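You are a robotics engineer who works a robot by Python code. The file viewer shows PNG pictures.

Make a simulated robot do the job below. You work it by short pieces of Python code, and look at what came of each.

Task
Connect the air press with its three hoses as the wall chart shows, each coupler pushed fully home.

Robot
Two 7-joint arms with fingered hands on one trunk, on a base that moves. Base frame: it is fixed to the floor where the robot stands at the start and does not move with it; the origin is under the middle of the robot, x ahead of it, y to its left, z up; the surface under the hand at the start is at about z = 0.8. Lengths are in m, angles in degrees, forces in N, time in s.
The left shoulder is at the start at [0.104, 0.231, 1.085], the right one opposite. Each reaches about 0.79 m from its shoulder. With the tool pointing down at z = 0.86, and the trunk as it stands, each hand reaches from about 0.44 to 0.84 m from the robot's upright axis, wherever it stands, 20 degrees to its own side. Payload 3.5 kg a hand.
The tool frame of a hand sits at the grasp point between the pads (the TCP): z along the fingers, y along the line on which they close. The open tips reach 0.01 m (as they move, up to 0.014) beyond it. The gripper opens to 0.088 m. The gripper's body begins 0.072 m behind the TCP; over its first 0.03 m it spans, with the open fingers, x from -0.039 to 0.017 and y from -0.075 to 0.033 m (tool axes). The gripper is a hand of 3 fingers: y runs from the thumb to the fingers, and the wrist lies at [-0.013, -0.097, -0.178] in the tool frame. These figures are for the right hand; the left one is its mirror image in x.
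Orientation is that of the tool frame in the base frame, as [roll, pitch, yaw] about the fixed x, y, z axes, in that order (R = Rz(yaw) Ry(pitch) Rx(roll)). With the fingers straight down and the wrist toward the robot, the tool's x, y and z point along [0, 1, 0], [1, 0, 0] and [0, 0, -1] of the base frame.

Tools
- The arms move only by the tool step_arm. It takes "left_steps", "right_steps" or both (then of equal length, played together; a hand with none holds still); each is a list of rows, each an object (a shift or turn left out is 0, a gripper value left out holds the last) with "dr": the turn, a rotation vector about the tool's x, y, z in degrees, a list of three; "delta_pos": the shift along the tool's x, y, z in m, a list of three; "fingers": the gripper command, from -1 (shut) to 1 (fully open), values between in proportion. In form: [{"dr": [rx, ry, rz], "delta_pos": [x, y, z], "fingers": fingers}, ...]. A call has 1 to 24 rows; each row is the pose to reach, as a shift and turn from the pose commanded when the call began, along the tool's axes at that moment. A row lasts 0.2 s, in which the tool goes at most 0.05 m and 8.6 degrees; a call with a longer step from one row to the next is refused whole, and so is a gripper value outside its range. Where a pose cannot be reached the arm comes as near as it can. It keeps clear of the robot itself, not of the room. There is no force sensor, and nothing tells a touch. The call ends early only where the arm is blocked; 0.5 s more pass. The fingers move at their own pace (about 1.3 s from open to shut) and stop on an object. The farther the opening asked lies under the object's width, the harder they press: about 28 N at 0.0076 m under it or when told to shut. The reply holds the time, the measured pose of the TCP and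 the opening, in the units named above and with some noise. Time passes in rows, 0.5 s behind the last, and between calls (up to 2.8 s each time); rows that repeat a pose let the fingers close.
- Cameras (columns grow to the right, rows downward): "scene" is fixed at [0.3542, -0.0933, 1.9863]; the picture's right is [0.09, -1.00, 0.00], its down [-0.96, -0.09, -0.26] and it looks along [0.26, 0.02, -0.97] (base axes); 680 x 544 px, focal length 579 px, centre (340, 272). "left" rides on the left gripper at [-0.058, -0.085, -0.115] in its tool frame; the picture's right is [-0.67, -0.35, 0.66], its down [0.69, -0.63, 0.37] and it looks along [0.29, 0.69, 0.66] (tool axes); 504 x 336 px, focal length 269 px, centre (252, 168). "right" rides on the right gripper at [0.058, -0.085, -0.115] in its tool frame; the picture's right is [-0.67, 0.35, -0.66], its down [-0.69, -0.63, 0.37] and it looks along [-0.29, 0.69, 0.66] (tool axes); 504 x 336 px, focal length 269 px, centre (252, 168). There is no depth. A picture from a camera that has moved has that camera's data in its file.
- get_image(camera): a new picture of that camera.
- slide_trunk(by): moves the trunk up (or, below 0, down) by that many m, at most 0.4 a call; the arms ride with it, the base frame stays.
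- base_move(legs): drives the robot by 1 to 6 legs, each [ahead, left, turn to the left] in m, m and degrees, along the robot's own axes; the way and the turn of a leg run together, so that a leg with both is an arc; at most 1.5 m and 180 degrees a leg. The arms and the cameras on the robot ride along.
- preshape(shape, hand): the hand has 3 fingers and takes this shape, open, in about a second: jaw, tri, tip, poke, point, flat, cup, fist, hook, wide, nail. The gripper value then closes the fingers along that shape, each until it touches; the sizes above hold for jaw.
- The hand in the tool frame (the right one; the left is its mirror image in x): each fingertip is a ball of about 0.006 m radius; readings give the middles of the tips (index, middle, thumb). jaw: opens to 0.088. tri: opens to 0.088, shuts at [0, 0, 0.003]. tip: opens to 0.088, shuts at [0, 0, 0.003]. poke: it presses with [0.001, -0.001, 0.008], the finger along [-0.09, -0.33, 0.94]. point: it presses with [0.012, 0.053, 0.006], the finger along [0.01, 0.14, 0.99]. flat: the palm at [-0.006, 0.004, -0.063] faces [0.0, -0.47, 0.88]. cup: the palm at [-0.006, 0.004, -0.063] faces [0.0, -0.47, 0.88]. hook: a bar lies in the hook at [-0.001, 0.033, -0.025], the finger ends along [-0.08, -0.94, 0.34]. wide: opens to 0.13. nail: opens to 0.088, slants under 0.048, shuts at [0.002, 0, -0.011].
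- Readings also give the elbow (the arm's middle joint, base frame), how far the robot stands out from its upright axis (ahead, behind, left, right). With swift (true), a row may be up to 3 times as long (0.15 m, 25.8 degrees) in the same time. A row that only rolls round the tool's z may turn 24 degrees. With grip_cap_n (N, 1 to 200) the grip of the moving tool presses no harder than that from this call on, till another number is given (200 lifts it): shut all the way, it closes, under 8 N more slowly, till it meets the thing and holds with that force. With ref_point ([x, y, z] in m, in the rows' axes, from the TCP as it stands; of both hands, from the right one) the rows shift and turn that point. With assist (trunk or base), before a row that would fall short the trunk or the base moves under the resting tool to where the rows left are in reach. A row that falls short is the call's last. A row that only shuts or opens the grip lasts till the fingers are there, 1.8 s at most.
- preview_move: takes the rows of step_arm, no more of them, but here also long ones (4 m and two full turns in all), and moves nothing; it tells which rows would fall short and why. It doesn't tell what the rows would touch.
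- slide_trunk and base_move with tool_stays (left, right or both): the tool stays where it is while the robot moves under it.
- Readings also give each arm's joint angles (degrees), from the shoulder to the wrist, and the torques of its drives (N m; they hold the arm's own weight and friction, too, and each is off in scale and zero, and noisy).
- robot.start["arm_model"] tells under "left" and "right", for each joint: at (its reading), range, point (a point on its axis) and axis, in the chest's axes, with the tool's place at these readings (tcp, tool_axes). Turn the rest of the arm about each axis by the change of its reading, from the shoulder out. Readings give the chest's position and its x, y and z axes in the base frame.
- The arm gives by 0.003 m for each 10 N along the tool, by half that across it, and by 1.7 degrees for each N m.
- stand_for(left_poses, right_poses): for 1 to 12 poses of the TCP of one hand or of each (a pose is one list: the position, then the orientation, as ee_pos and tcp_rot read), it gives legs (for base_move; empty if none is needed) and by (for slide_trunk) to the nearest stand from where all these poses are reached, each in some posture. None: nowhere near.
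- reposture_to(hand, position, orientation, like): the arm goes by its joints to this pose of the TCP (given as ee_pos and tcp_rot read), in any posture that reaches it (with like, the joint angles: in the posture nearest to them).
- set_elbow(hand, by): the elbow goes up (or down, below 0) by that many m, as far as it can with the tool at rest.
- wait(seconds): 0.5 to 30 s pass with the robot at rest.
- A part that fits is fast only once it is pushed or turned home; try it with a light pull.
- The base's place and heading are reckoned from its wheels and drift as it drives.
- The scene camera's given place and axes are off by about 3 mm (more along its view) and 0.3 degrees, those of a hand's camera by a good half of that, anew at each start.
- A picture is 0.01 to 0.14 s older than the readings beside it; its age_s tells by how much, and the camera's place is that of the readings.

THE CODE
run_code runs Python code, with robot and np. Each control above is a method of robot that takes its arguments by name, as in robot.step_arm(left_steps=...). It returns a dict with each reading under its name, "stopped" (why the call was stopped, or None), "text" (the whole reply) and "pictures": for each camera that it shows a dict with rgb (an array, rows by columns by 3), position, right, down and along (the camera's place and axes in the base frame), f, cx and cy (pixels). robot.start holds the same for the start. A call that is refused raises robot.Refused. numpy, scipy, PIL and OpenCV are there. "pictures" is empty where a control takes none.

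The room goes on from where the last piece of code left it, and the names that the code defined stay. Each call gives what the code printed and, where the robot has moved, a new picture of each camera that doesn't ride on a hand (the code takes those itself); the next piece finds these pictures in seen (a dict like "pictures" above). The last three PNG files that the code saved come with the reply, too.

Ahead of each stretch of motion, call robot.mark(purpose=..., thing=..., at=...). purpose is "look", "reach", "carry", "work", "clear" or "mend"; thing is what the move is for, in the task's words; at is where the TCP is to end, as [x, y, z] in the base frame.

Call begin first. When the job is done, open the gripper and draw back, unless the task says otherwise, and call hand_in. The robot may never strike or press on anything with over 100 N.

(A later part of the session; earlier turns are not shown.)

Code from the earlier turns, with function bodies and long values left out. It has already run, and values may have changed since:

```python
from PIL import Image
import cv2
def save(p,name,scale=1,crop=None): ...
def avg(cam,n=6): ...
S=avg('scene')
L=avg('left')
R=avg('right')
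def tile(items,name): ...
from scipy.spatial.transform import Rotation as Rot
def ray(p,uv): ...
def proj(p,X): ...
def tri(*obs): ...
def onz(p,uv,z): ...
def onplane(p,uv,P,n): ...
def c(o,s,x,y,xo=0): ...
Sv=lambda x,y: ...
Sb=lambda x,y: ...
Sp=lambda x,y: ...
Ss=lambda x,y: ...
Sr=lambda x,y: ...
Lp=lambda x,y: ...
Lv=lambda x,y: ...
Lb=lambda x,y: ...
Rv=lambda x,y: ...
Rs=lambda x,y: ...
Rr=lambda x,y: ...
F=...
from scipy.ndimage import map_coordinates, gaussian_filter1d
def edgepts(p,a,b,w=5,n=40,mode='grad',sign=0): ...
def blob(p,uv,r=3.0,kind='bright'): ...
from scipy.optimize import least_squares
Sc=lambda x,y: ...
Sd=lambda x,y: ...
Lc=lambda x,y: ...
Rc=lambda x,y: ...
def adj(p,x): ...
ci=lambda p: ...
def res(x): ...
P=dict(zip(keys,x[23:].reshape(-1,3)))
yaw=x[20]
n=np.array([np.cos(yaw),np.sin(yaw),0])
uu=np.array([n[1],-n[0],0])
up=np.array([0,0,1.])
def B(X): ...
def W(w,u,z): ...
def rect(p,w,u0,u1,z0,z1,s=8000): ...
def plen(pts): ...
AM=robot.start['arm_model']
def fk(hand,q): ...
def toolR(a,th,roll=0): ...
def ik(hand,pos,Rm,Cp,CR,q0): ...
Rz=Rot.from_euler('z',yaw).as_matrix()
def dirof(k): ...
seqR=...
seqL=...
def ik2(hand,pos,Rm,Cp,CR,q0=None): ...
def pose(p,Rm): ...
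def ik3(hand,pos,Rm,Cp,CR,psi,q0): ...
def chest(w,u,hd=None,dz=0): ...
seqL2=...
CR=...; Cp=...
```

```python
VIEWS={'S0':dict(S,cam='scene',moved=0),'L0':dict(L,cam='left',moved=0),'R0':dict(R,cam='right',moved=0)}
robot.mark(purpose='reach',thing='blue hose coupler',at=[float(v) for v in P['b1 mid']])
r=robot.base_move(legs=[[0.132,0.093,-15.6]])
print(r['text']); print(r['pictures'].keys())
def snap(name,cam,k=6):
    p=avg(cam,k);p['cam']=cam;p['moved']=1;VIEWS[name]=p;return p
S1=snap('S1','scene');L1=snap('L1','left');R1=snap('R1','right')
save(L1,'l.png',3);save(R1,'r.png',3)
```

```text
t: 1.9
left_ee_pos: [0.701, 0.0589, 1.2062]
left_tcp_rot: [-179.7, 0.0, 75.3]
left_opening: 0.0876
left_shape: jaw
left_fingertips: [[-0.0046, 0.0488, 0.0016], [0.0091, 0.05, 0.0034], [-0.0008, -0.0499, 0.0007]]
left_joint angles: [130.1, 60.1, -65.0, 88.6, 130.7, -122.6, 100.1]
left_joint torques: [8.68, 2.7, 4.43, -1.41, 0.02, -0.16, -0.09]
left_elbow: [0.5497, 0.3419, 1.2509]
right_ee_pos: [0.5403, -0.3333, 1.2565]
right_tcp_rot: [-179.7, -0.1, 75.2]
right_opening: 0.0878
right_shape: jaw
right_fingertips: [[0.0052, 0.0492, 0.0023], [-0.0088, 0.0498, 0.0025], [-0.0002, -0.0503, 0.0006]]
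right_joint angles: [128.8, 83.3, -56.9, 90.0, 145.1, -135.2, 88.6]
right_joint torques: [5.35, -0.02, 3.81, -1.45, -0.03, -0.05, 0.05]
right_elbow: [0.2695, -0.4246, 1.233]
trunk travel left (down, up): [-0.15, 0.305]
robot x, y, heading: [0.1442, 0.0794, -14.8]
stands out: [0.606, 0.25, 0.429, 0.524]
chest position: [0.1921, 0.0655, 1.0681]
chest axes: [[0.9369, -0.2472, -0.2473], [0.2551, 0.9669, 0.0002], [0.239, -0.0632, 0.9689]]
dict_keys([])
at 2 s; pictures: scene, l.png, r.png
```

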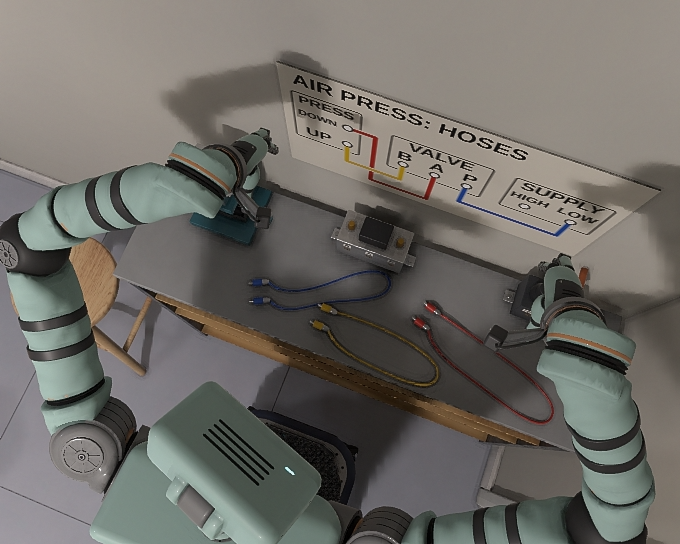

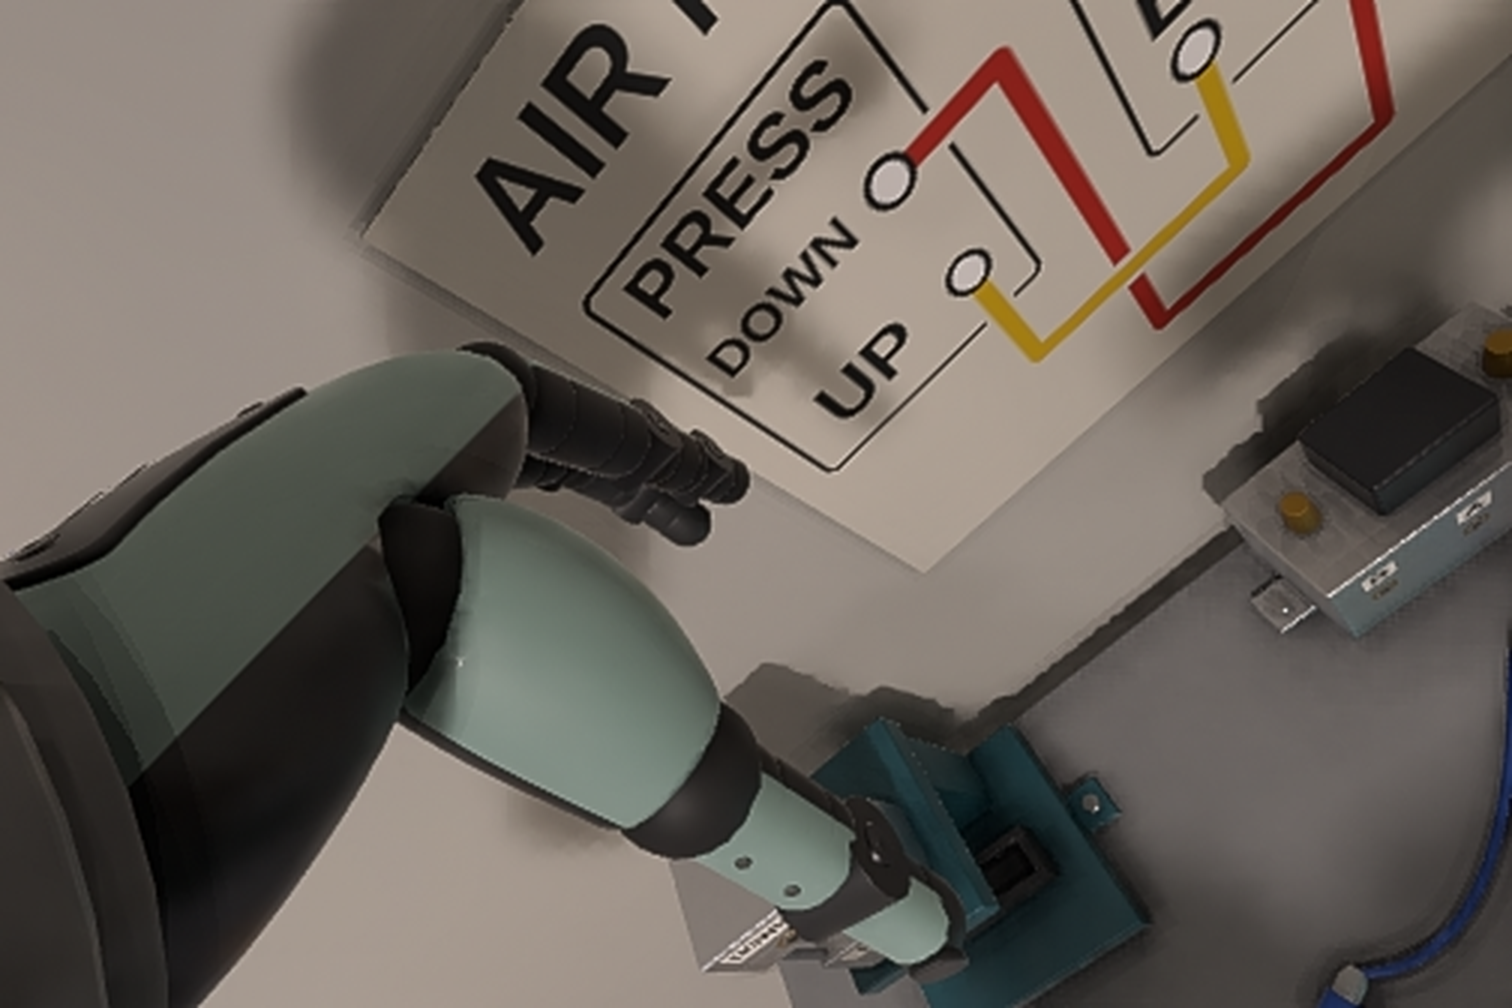

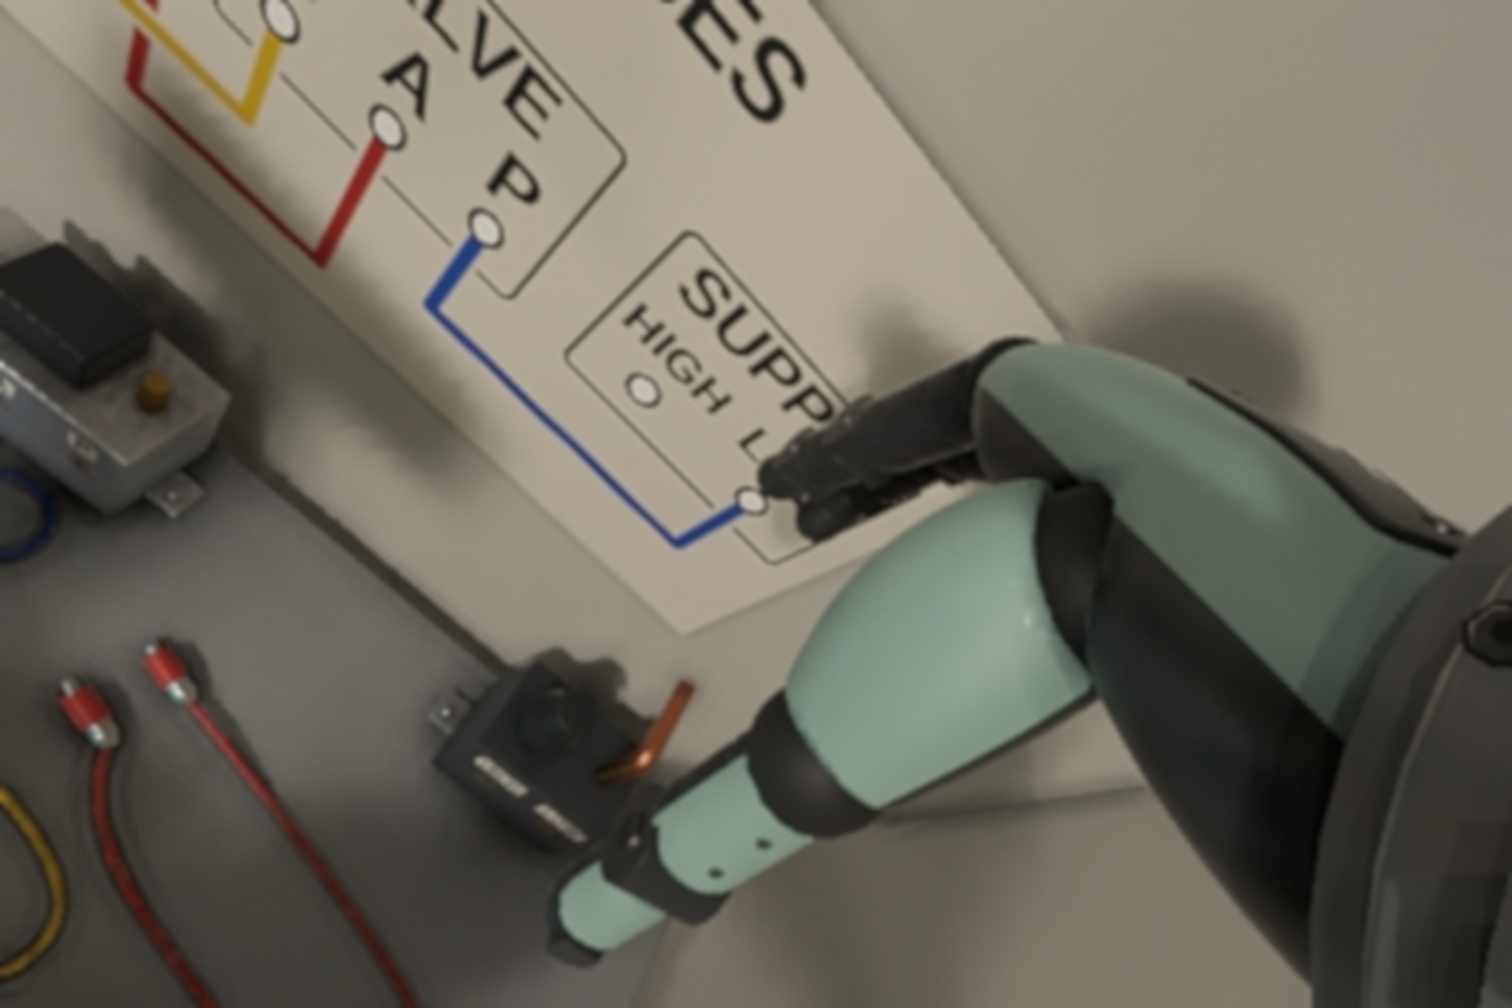

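```python
from scipy.interpolate import CubicSpline, PchipInterpolator
from scipy.spatial.transform import RotationSpline, Slerp
last=r
def E2R(e): return Rot.from_euler('xyz',e,degrees=True).as_matrix()
for i in range(3):
    p=robot.get_image(camera='right')['pictures']['right'];print(p['position'],p['along'],p['age_s'])
def camM(p):
    M=np.stack([p['right'],p['down'],p['along']],1);U,_,V=np.linalg.svd(M);return U@V
for hand,vs in(('left',[(L,robot.start),(L1,r)]),('right',[(R,robot.start),(R1,r)])):
    for p,rd in vs:
        Rt=E2R(rd[hand+'_tcp_rot']);print(hand,Rt.T@(p['position']-rd[hand+'_ee_pos']),(Rt.T@camM(p)).T.ravel())
def rows_of(p0,R0,poses,fing=None):
    rows=[]
    for i,(p,Rm) in enumerate(poses):
        d={'delta_pos':[float(v) for v in R0.T@(p-p0)],'dr':[float(v) for v in np.degrees(Rot.from_matrix(R0.T@Rm).as_rotvec())]}
        if fing is not None: d['fingers']=float(fing)
        rows.append(d)
    return rows
def path(wps,vs=.04,va=7.5,ease=True):
    ps=np.array([w[0] for w in wps]);Rs=Rot.from_matrix([w[1] for w in wps])
    seg=np.maximum(np.linalg.norm(np.diff(ps,axis=0),axis=1)/vs,np.degrees((Rs[:-1].inv()*Rs[1:]).magnitude())/va)+1e-6
    t=np.r_[0,np.cumsum(seg)];tt=np.linspace(0,t[-1],600)
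    pp=PchipInterpolator(t,ps)(tt) if len(wps)>2 else ps[0]+np.outer(tt/t[-1],ps[1]-ps[0])
    sl=Slerp(t,Rs);RR=sl(tt)
    ds=np.maximum(np.linalg.norm(np.diff(pp,axis=0),axis=1)/vs,np.degrees((RR[:-1].inv()*RR[1:]).magnitude())/va)+1e-9
    s=np.r_[0,np.cumsum(ds)];N=max(1,int(np.ceil(s[-1]+(1.2 if ease and s[-1]>1 else 0))))
    wt=np.ones(N)
    if ease and N>2: wt[0]=.5;wt[-1]=.35
    sk=np.cumsum(wt)/wt.sum()*s[-1];tk=np.clip(np.interp(sk,s,tt),0,t[-1])
    return [(np.array([np.interp(a,tt,pp[:,j]) for j in range(3)]),sl(a).as_matrix()) for a in tk]
def cur(hand): return np.array(last[hand+'_ee_pos']),E2R(last[hand+'_tcp_rot'])
def nose(deg): return n*np.cos(np.radians(deg))-uu*np.sin(np.radians(deg))
def ang(a): return np.degrees(np.arctan2(-a@uu,a@n))
print(ang(dirof('b1')),ang(dirof('b2')))
p0,Rr0=cur('right')
wps=[(W(.58,0.05,1.03),toolR(nose(98),7)),(W(.584,-.25,.88),toolR(nose(115),20)),(P['b1 mid'],toolR(nose(115),20)),(W(.59,-.25,.88),toolR(nose(112),20)),(W(.63,-.1,.92),toolR(nose(90),20)),(W(.64,.05,.92),toolR(nose(65),20)),(W(.64,.18,.9),toolR(nose(35),22)),(W(.64,.27,.86),toolR(nose(5),22)),(W(.70,.2746,.839),toolR(n,22))]
pv=robot.preview_move(right_steps=rows_of(p0,Rr0,wps));print(pv['text'],pv.keys())
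```

```text
[ 0.4726 -0.2533  1.3719] [ 0.5959 -0.4505 -0.6648] 0.103
[ 0.4726 -0.2533  1.3719] [ 0.5959 -0.4505 -0.6648] 0.103
[ 0.4726 -0.2533  1.3719] [ 0.5959 -0.4505 -0.6648] 0.103
left [-0.0587 -0.085  -0.1145] [-0.6702 -0.3476  0.6557  0.6848 -0.6302  0.3658  0.2861  0.6942  0.6604]
left [-0.057  -0.0857 -0.1147] [-0.67   -0.3496  0.6548  0.6859 -0.629   0.3659  0.284   0.6943  0.6613]
right [ 0.0602 -0.0864 -0.1156] [-0.6682  0.3498 -0.6566 -0.6873 -0.628   0.3649 -0.2847  0.6952  0.6601]
right [ 0.0603 -0.0865 -0.1148] [-0.6708  0.3481 -0.6549 -0.6849 -0.6295  0.3669 -0.2845  0.6947  0.6607]
115.21307650007475 115.36594979864292
right hand would fall short: row 8 (row 8: joint 7 at its end (1 is at the shoulder); short by 0.058 m and 18.0 degrees; another posture of the arm reaches the last pose; with assist the robot looks for a place from which the rows are in reach)
right fingertips at the last pose, as now bent (base frame): [[0.59, -0.5, 0.841], [0.577, -0.497, 0.835], [0.612, -0.403, 0.84]] dict_keys(['stopped', 'text', 'right hand would fall short', 'right fingertips at the last pose, as now bent (base frame)', 'pictures'])
at 2 s; pictures: scene
```

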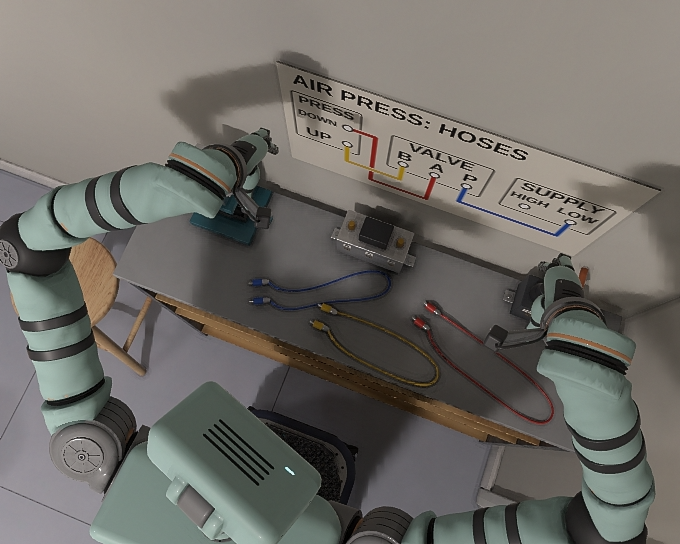

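```python
a=robot.get_image(camera='right')['pictures']['right']['rgb'].astype(float);b=robot.get_image(camera='right')['pictures']['right']['rgb'].astype(float);print('grain diff',np.abs(a-b).mean())
Cp=np.array(last['chest position']);CR=np.array(last['chest axes']).T
for th in (15,25):
 for roll in (0,20,40,60):
    q=np.array([47,7,18,102,12,-134,120.]);o=[]
    for psi in (0,20,40,60,80,100):
        q,e,el,mg=ik3('right',W(.697,.2746,.839),toolR(n,th,roll),Cp,CR,psi,q);o.append((psi,int(q[5]),int(q[6]),round(B(el)[1],2)))
    wps=[(W(.58,0.05,1.03),toolR(nose(98),7)),(W(.584,-.25,.88),toolR(nose(115),th)),(P['b1 mid'],toolR(nose(115),th)),(W(.59,-.25,.88),toolR(nose(112),th)),(W(.63,-.1,.92),toolR(nose(90),th)),(W(.64,.05,.92),toolR(nose(75),th,roll*.3)),(W(.64,.18,.9),toolR(nose(50),th,roll*.7)),(W(.64,.27,.86),toolR(nose(15),th,roll)),(W(.70,.2746,.839),toolR(n,th,roll))]
    pv=robot.preview_move(right_steps=rows_of(p0,Rr0,wps));print(th,roll,[tuple(map(float,k)) for k in o],pv['text'].split('\n')[0][:130])
```

```text
grain diff 5.120319192491811
15 0 [(0.0, -140.0, 121.0, 0.15), (20.0, -158.0, 150.0, 0.22), (40.0, -166.0, 176.0, 0.28), (60.0, -154.0, 182.0, 0.33), (80.0, -136.0, 182.0, 0.35), (100.0, -117.0, 181.0, 0.35)] right hand would fall short: row 9 (row 9: joint 7 at its end (1 is at the shoulder); short by 0.059 m and 15.0 degrees; another p
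15 20 [(0.0, -162.0, 145.0, 0.18), (20.0, -168.0, 167.0, 0.25), (40.0, -152.0, 169.0, 0.3), (60.0, -134.0, 168.0, 0.35), (80.0, -115.0, 166.0, 0.37), (100.0, -95.0, 164.0, 0.37)] every row is in reach
15 40 [(0.0, -180.0, 171.0, 0.22), (20.0, -159.0, 166.0, 0.27), (40.0, -138.0, 160.0, 0.32), (60.0, -118.0, 155.0, 0.36), (80.0, -99.0, 151.0, 0.39), (100.0, -80.0, 145.0, 0.39)] every row is in reach
15 60 [(0.0, -179.0, 178.0, 0.25), (20.0, -148.0, 158.0, 0.29), (40.0, -127.0, 150.0, 0.34), (60.0, -108.0, 143.0, 0.37), (80.0, -91.0, 135.0, 0.39), (100.0, -74.0, 125.0, 0.39)] every row is in reach
25 0 [(0.0, -128.0, 118.0, 0.15), (20.0, -141.0, 143.0, 0.22), (40.0, -147.0, 165.0, 0.29), (60.0, -142.0, 178.0, 0.34), (80.0, -129.0, 184.0, 0.36), (100.0, -112.0, 188.0, 0.36)] every row is in reach
25 20 [(0.0, -146.0, 136.0, 0.18), (20.0, -148.0, 156.0, 0.25), (40.0, -139.0, 166.0, 0.31), (60.0, -125.0, 170.0, 0.36), (80.0, -108.0, 172.0, 0.38), (100.0, -89.0, 173.0, 0.39)] every row is in reach
25 40 [(0.0, -158.0, 155.0, 0.21), (20.0, -145.0, 160.0, 0.27), (40.0, -127.0, 161.0, 0.33), (60.0, -109.0, 160.0, 0.37), (80.0, -90.0, 158.0, 0.39), (100.0, -71.0, 155.0, 0.4)] every row is in reach
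25 60 [(0.0, -159.0, 164.0, 0.23), (20.0, -137.0, 158.0, 0.29), (40.0, -117.0, 153.0, 0.34), (60.0, -98.0, 148.0, 0.38), (80.0, -80.0, 142.0, 0.4), (100.0, -62.0, 133.0, 0.4)] every row is in reach
at 2 s; pictures: scene
```

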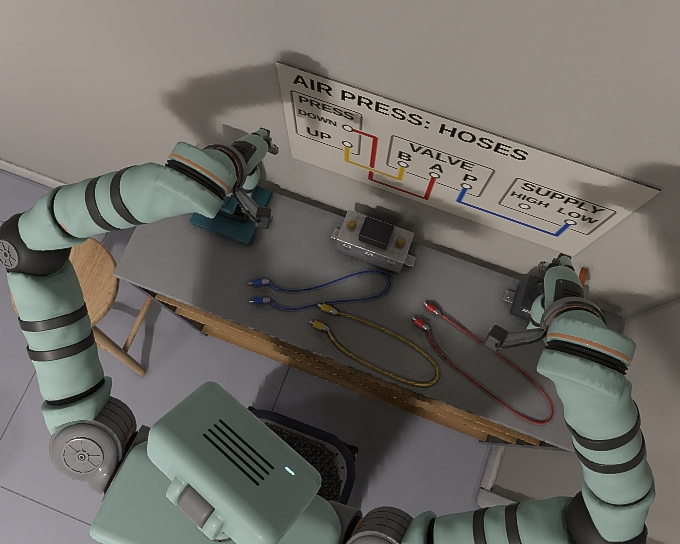

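```python
LOG=[]
def fval(op): return 2*op/.088-1
def show(r,hand):
    p=np.array(r[hand+'_ee_pos']);print('t',r['t'],'stopped',r['stopped'],hand,'B',B(p),'rot',r[hand+'_tcp_rot'],'open',r[hand+'_opening'],'\n tips',r[hand+'_fingertips'],'\n q',r[hand+'_joint angles'],'elbow',B(r[hand+'_elbow']).round(3),'tq',r[hand+'_joint torques'],'chest',r['chest position'])
def go(hand,wps,op=None,start=None,**kw):
    global last
    p0,R0_=start if start is not None else cur(hand)
    ps=path([(p0,R0_)]+wps,**kw);assert len(ps)<=24,len(ps)
    rows=rows_of(p0,R0_,ps,None if op is None else fval(op))
    pv=robot.preview_move(**{hand+'_steps':rows})
    if 'every row' not in pv['text']: print(pv['text']);return None
    last=robot.step_arm(**{hand+'_steps':rows});LOG.append(last);show(last,hand);return last
robot.mark(purpose='reach',thing='blue hose coupler',at=[float(v) for v in P['b1 mid']])
r=go('right',[(W(.585,0.03,1.04),toolR(nose(100),8)),(W(.585,-.19,.925),toolR(nose(113),18)),(P['b1 mid']+up*.05,toolR(nose(115.2),18))],op=.027,vs=.045)
print(r['text']);print(r['pictures'].keys())
R2=snap('R2','right');L2=snap('L2','left')
save(R2,'r.png',3);save(L2,'l.png',2)
```

```text
t 6.0 stopped None right B [ 0.5831 -0.268   0.8616] rot [-180.0, -17.9, 99.5] open 0.0268 
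 tips [[0.0052, 0.0191, 0.0033], [-0.0088, 0.0187, 0.0041], [0.0003, -0.0198, 0.0024]] 
 q [90.0, 24.0, -69.4, 103.1, 70.1, -81.5, 105.7] elbow [0.523 0.118 1.014] tq [8.36, 2.59, 5.96, 1.14, -0.08, 0.01, 0.01] chest [0.1904, 0.0669, 1.0685]
t: 6.0
left_ee_pos: [0.699, 0.0616, 1.2067]
left_tcp_rot: [-179.8, -0.1, 75.2]
left_opening: 0.0876
left_shape: jaw
left_fingertips: [[-0.0046, 0.0488, 0.0016], [0.0091, 0.05, 0.0034], [-0.0008, -0.0499, 0.0007]]
left_joint angles: [129.8, 60.2, -65.0, 89.0, 130.5, -122.4, 100.1]
left_joint torques: [8.19, 2.39, 4.39, -1.61, -0.08, -0.09, -0.14]
left_elbow: [0.55, 0.3451, 1.2487]
right_ee_pos: [0.6337, 0.1015, 0.8616]
right_tcp_rot: [-180.0, -17.9, 99.5]
right_opening: 0.0268
right_shape: jaw
right_fingertips: [[0.0052, 0.0191, 0.0033], [-0.0088, 0.0187, 0.0041], [0.0003, -0.0198, 0.0024]]
right_joint angles: [90.0, 24.0, -69.4, 103.1, 70.1, -81.5, 105.7]
right_joint torques: [8.36, 2.59, 5.96, 1.14, -0.08, 0.01, 0.01]
right_elbow: [0.4718, -0.2546, 1.0143]
right joints allow a turn about the tool's z of: [70.0, -150.0]
trunk travel left (down, up): [-0.15, 0.305]
robot x, y, heading: [0.144, 0.0793, -14.8]
stands out: [0.604, 0.25, 0.431, 0.314]
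chest position: [0.1904, 0.0669, 1.0685]
chest axes: [[0.9377, -0.2476, -0.2439], [0.2551, 0.9669, -0.0006], [0.236, -0.0616, 0.9698]]
dict_keys([])
at 6 s; pictures: scene, r.png, l.png
```

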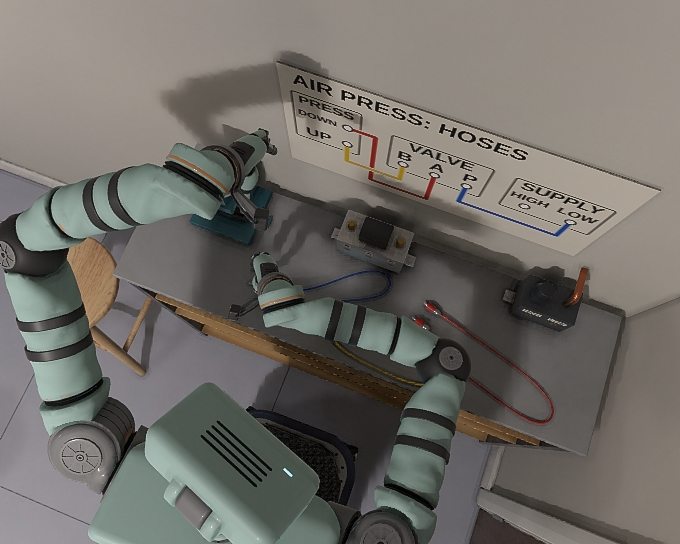

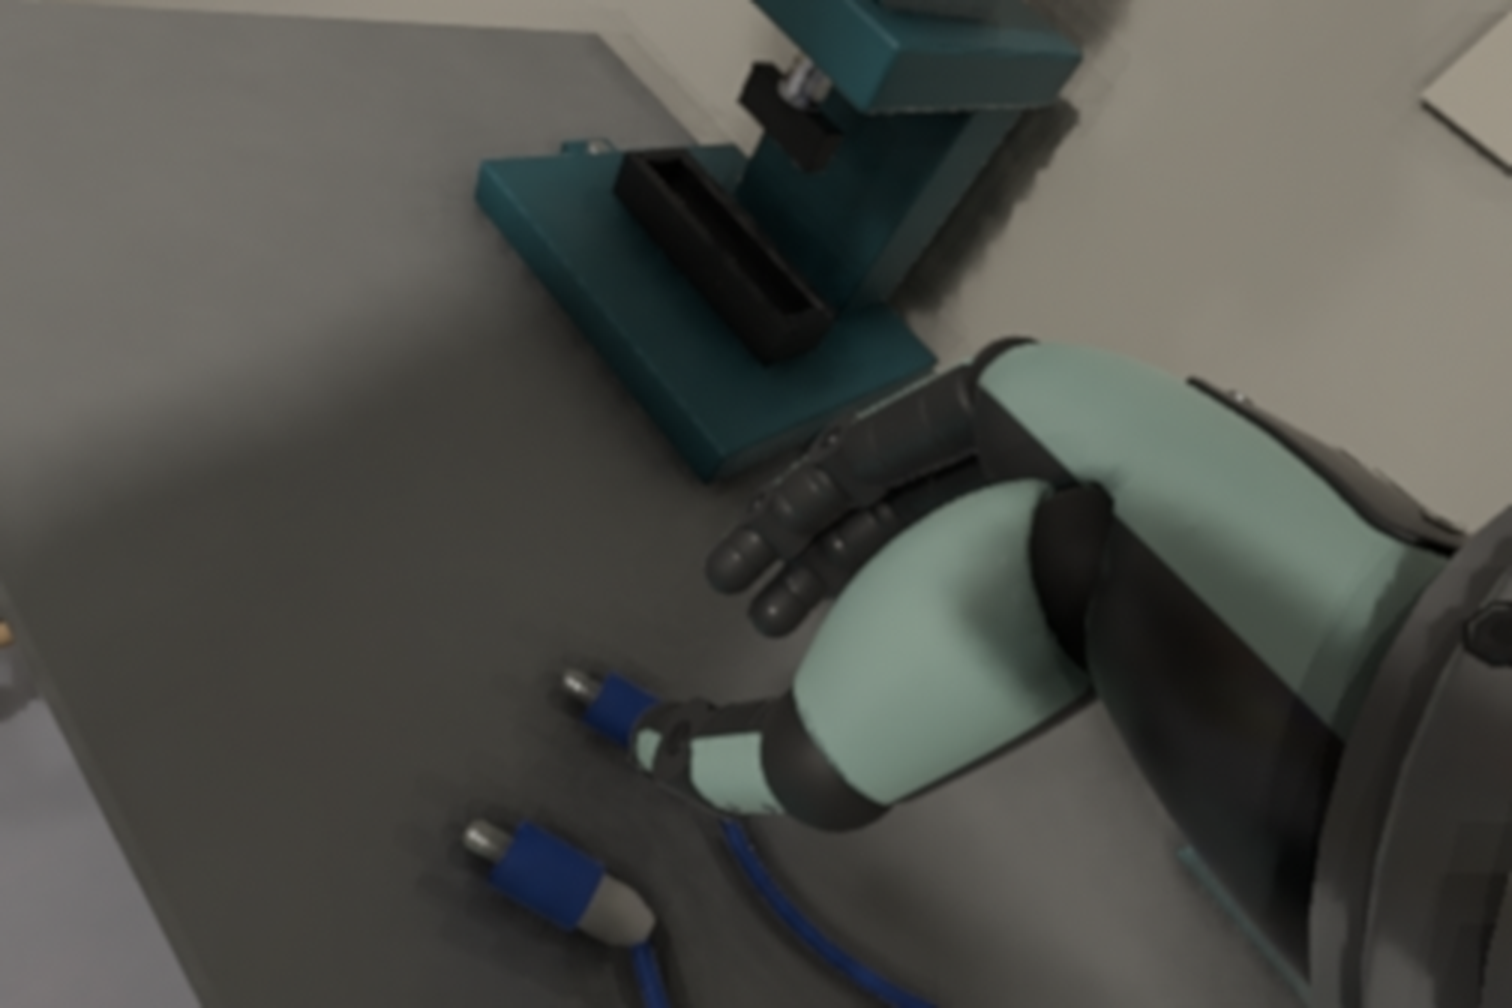

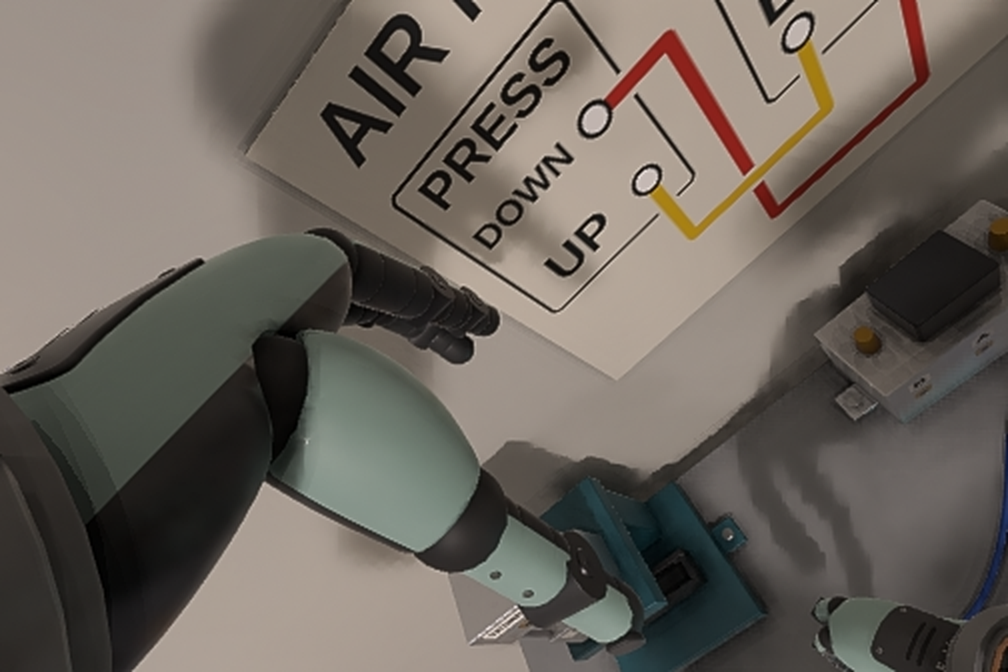

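```python
from PIL import ImageDraw
def basis(a):
    a=a/np.linalg.norm(a);e1=np.cross(a,[.1,.2,1.]);e1/=np.linalg.norm(e1);return a,e1,np.cross(a,e1)
def circ(C,a,rad,k=48):
    a,e1,e2=basis(a);t=np.linspace(0,2*np.pi,k+1)[:,None];return C+rad*(np.cos(t)*e1+np.sin(t)*e2)
def hull(q): 
    h=cv2.convexHull(q.astype('f4'))[:,0];return np.vstack([h,h[:1]])
def ball(p,C,rad): return proj(p,circ(C,C-p['position'],rad))
G=dict(Ls=.02,rs=.0085,Ln=.009,rn=.0038,Lt=.0145,rt=.0065)
def coupler_lines(p,Fp,a,g=G):
    # Fp: centre of the sleeve's front face
    s=hull(proj(p,np.vstack([circ(Fp,a,g['rs']),circ(Fp-a*g['Ls'],a,g['rs'])])))
    nn=hull(proj(p,np.vstack([circ(Fp,a,g['rn']),circ(Fp+a*g['Ln'],a,g['rn'])])))
    t=hull(proj(p,np.vstack([circ(Fp-a*g['Ls'],a,g['rt']),circ(Fp-a*(g['Ls']+g['Lt']),a,g['rt'])])))
    return [s,nn,t]
def view(p,crop,s,lines=(),pts=(),gain=1.,gam=1.):
    a=np.clip(255*(p['rgb']/255.*gain)**gam,0,255).astype('u1')
    im=Image.fromarray(a).crop(crop);im=im.resize((im.width*s,im.height*s),Image.BICUBIC);d=ImageDraw.Draw(im)
    for l in lines: d.line([tuple(v) for v in (np.array(l)-crop[:2])*s],fill=(0,255,0),width=1)
    for q in pts:
        v=(np.array(q)-crop[:2])*s;d.line([v[0]-6,v[1],v[0]+6,v[1]],fill=(255,0,255));d.line([v[0],v[1]-6,v[0],v[1]+6],fill=(255,0,255))
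    return im
def cat(ims,name):
    o=Image.new('RGB',(sum(i.width for i in ims),max(i.height for i in ims)));x=0
    for i in ims:o.paste(i,(x,0));x+=i.width
    o.save(name)
p,Rt=cur('right')
print('cam in tool',Rt.T@(R2['position']-p),(Rt.T@camM(R2)).T.ravel())
pl,Rl=cur('left');print('cam in tool L',Rl.T@(L2['position']-pl))
tips=[p+Rt@np.array(t) for t in last['right_fingertips']]
lines=[ball(R2,t,.006) for t in tips]
for k in('b1','b2'):
    a=dirof(k);lines+=coupler_lines(R2,P[k+' mid']+.01*a,a)
view(R2,(140,160,300,330),7,lines,gain=1.8).save('a.png')
view(R2,(140,210,240,330),10,gain=2).save('b.png')
S2=snap('S2','scene')
view(S2,(495,262,595,342),12,gain=2).save('c.png')
```

```text
cam in tool [ 0.0606 -0.0871 -0.1156] [-0.6684  0.3492 -0.6567 -0.6865 -0.6295  0.364  -0.2863  0.6941  0.6605]
cam in tool L [-0.0583 -0.086  -0.1154]
at 6 s; pictures: a.png, b.png, c.png
```

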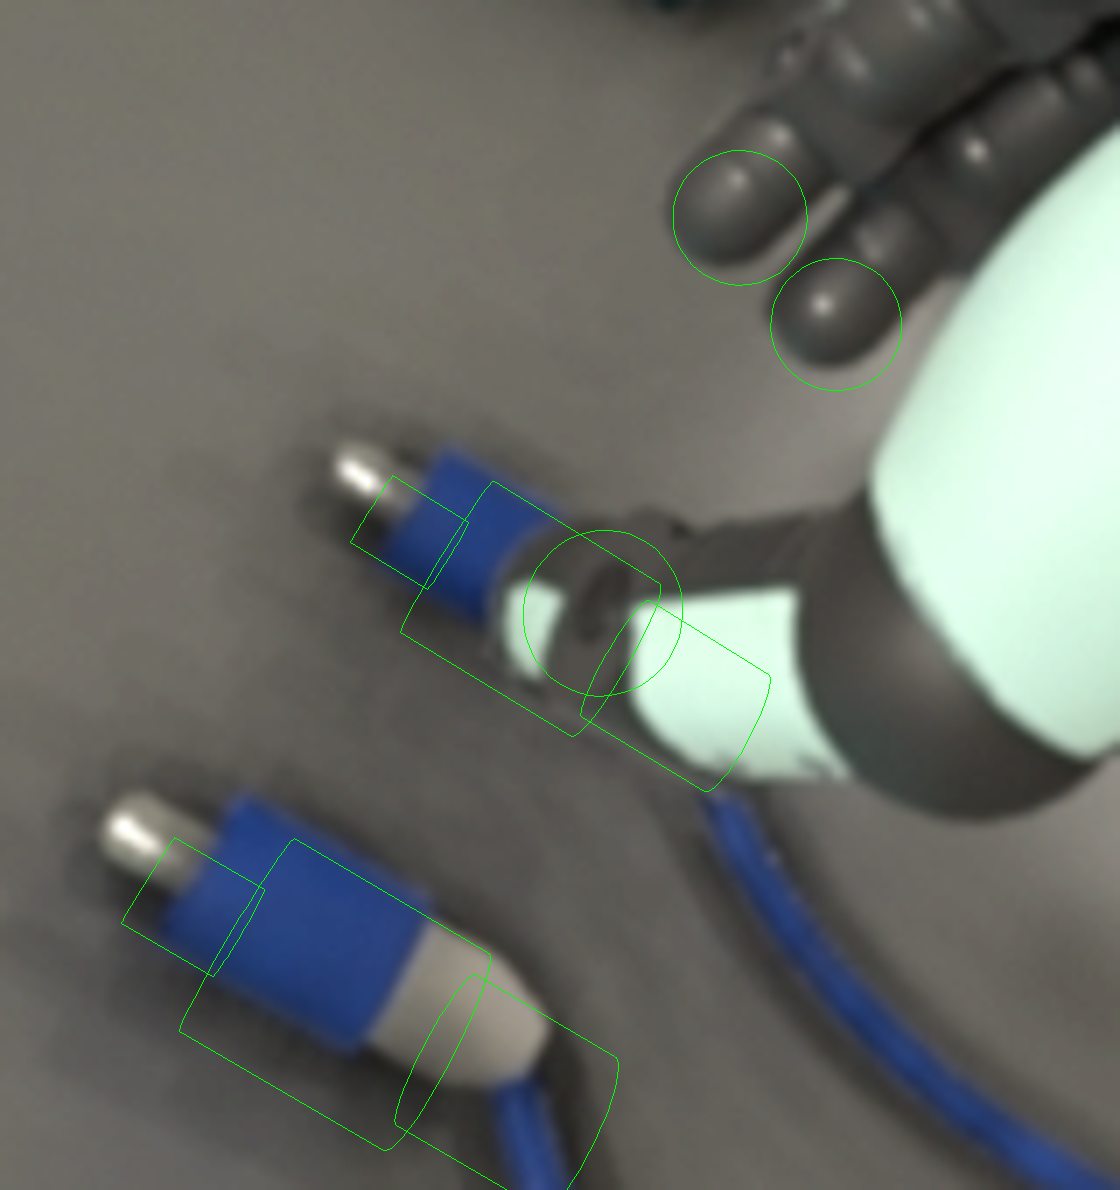

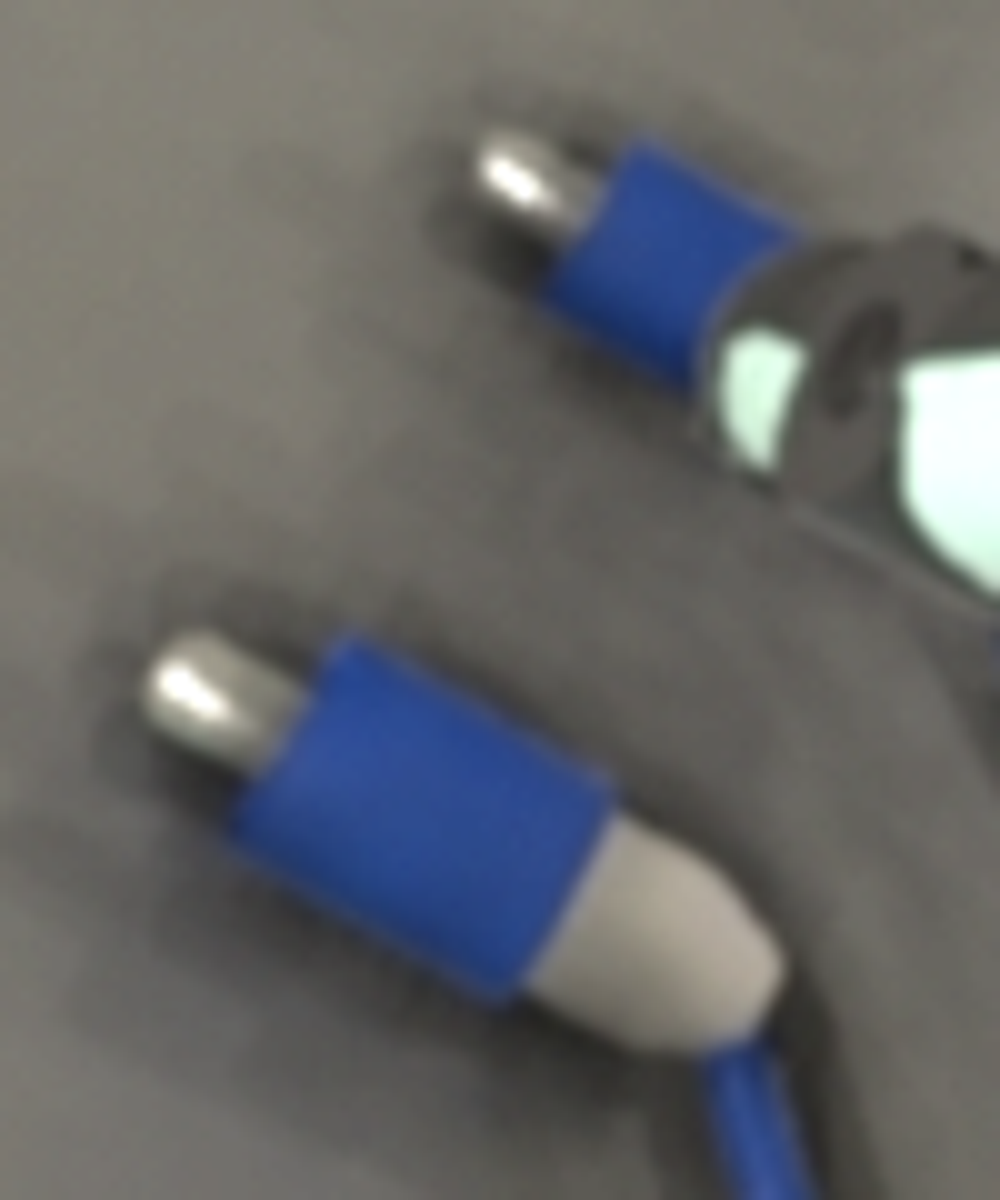

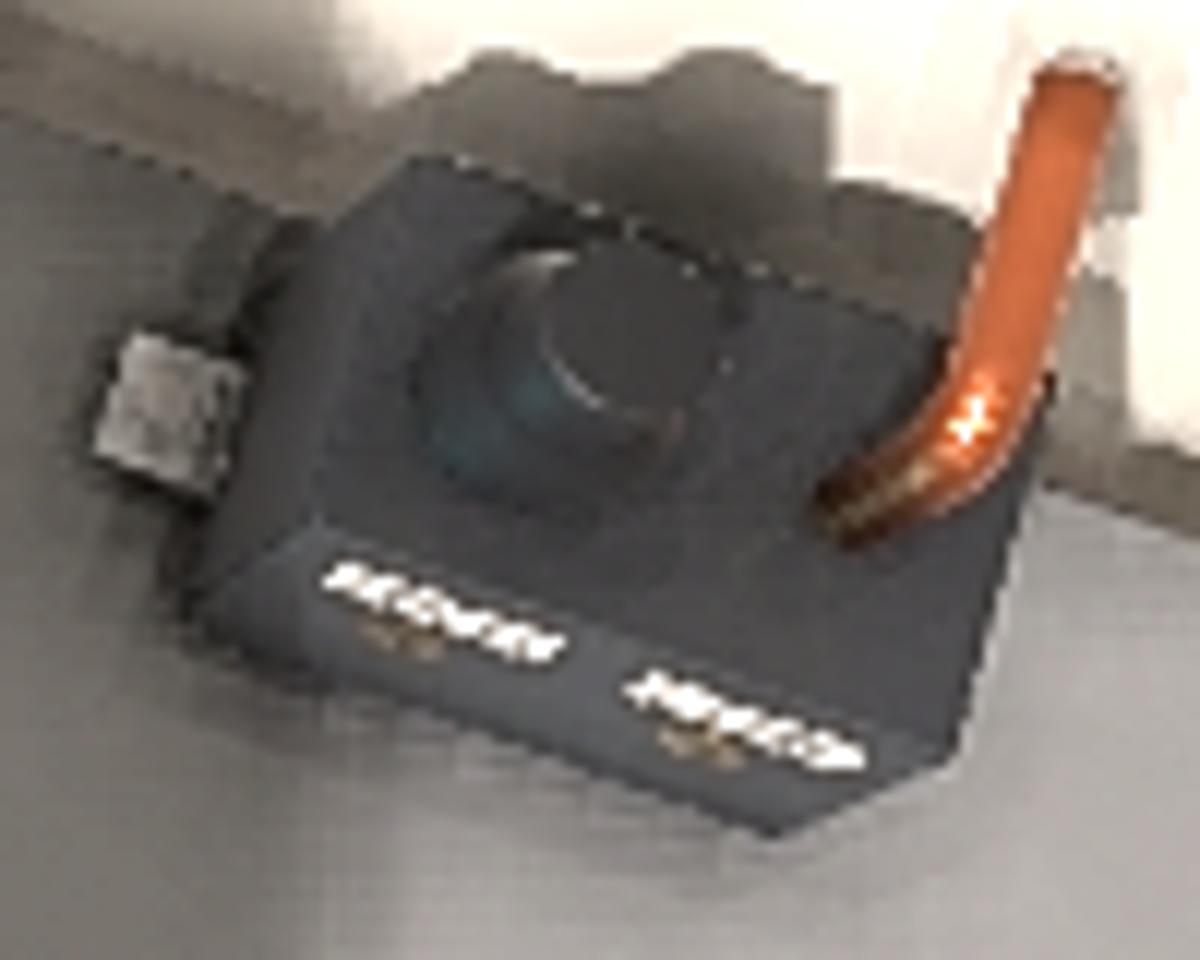

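```python
def ell(p,uv,r=4,thr=None):
    g=p['rgb'].astype(float).mean(2);s=8
    x0,y0=int(uv[0]-r-3),int(uv[1]-r-3);N=int(2*r+7)
    ys,xs=np.mgrid[0:N*s,0:N*s]
    pa=map_coordinates(g,[y0+(ys+.5)/s-.5,x0+(xs+.5)/s-.5],order=3,mode='nearest')
    cy,cx=int((uv[1]-y0)*s),int((uv[0]-x0)*s)
    from scipy.ndimage import label
    for fr in (.5,.6,.7,.8,.9):
        t=pa.min()+(pa[cy,cx]-pa.min())*fr
        lb,_=label(pa>t);m=lb==lb[cy,cx]
        if not(m[0].any() or m[-1].any() or m[:,0].any() or m[:,-1].any()): break
    return np.array([x0+(xs[m].mean()+.5)/s,y0+(ys[m].mean()+.5)/s])
OBS={}
for k,v in F.items():
    if k[:2] in('b1','b2','y1','y2','r1','r2'): continue
    OBS[k]={{id(S):'S0',id(L):'L0',id(R):'R0'}[id(p)]:uv for p,uv in v}
def add(k,vn,uv): OBS.setdefault(k,{})[vn]=np.array(uv,float)
for k,vn,uv,rr in [('ch DN','L1',(296.7,60.5),11),('ch UP','L1',(323,91),10),('ch B','L1',(399,17),11),('ch DN','S0',(347.5,128),5),('ch UP','S0',(347.3,144),5),('ch B','S0',Sd(897,99),5),('ch A','S0',Sd(1117,175),5),('ch P','S0',Sd(1339,252),5),('ch HI','S0',(524,205.5),5),('ch LO','S0',(571,222),6),
  ('ch B','R0',Rc(973,232),7),('ch A','R0',Rc(1069,379),7),('ch P','R0',Rc(1166,524),7),('ch A','R1',(129,42.5),8),('ch P','R1',(162,76.3),8),('ch HI','R1',(214.7,130),7)]:
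    q=ell(VIEWS[vn],uv,rr);print(k,vn,np.round(uv,1),q.round(2));add(k,vn,q)
cat([view(L1,(385,90,504,225),7),view(L1,(270,170,400,336),6)],'a.png')
cat([view(R1,(0,50,100,190),7,gain=1.5),view(R1,(130,195,245,300),8,gain=1.8)],'b.png')
cat([view(R2,(150,0,380,170),6,gain=1.8),view(R2,(464,10,504,60),6)],'c.png')
```

```text
ch DN L1 [296.7  60.5] [296.75  60.63]
ch UP L1 [323  91] [322.88  90.99]
ch B L1 [399  17] [398.7   17.03]
ch DN S0 [347.5 128. ] [347.9  128.29]
ch UP S0 [347.3 144. ] [347.28 144.19]
ch B S0 [403.1 164.1] [403.02 164.36]
ch A S0 [434.6 175. ] [434.5  175.25]
ch P S0 [466.3 186. ] [466.32 186.29]
ch HI S0 [524.  205.5] [524.39 206.38]
ch LO S0 [571 222] [570.29 222.32]
ch B R0 [194.6  46.4] [194.61  46.56]
ch A R0 [213.8  75.8] [214.01  75.98]
ch P R0 [233.2 104.8] [233.12 104.93]
ch A R1 [129.   42.5] [129.15  42.66]
ch P R1 [162.   76.3] [162.02  76.37]
ch HI R1 [214.7 130. ] [214.44 130.15]
at 6 s; pictures: a.png, b.png, c.png
```

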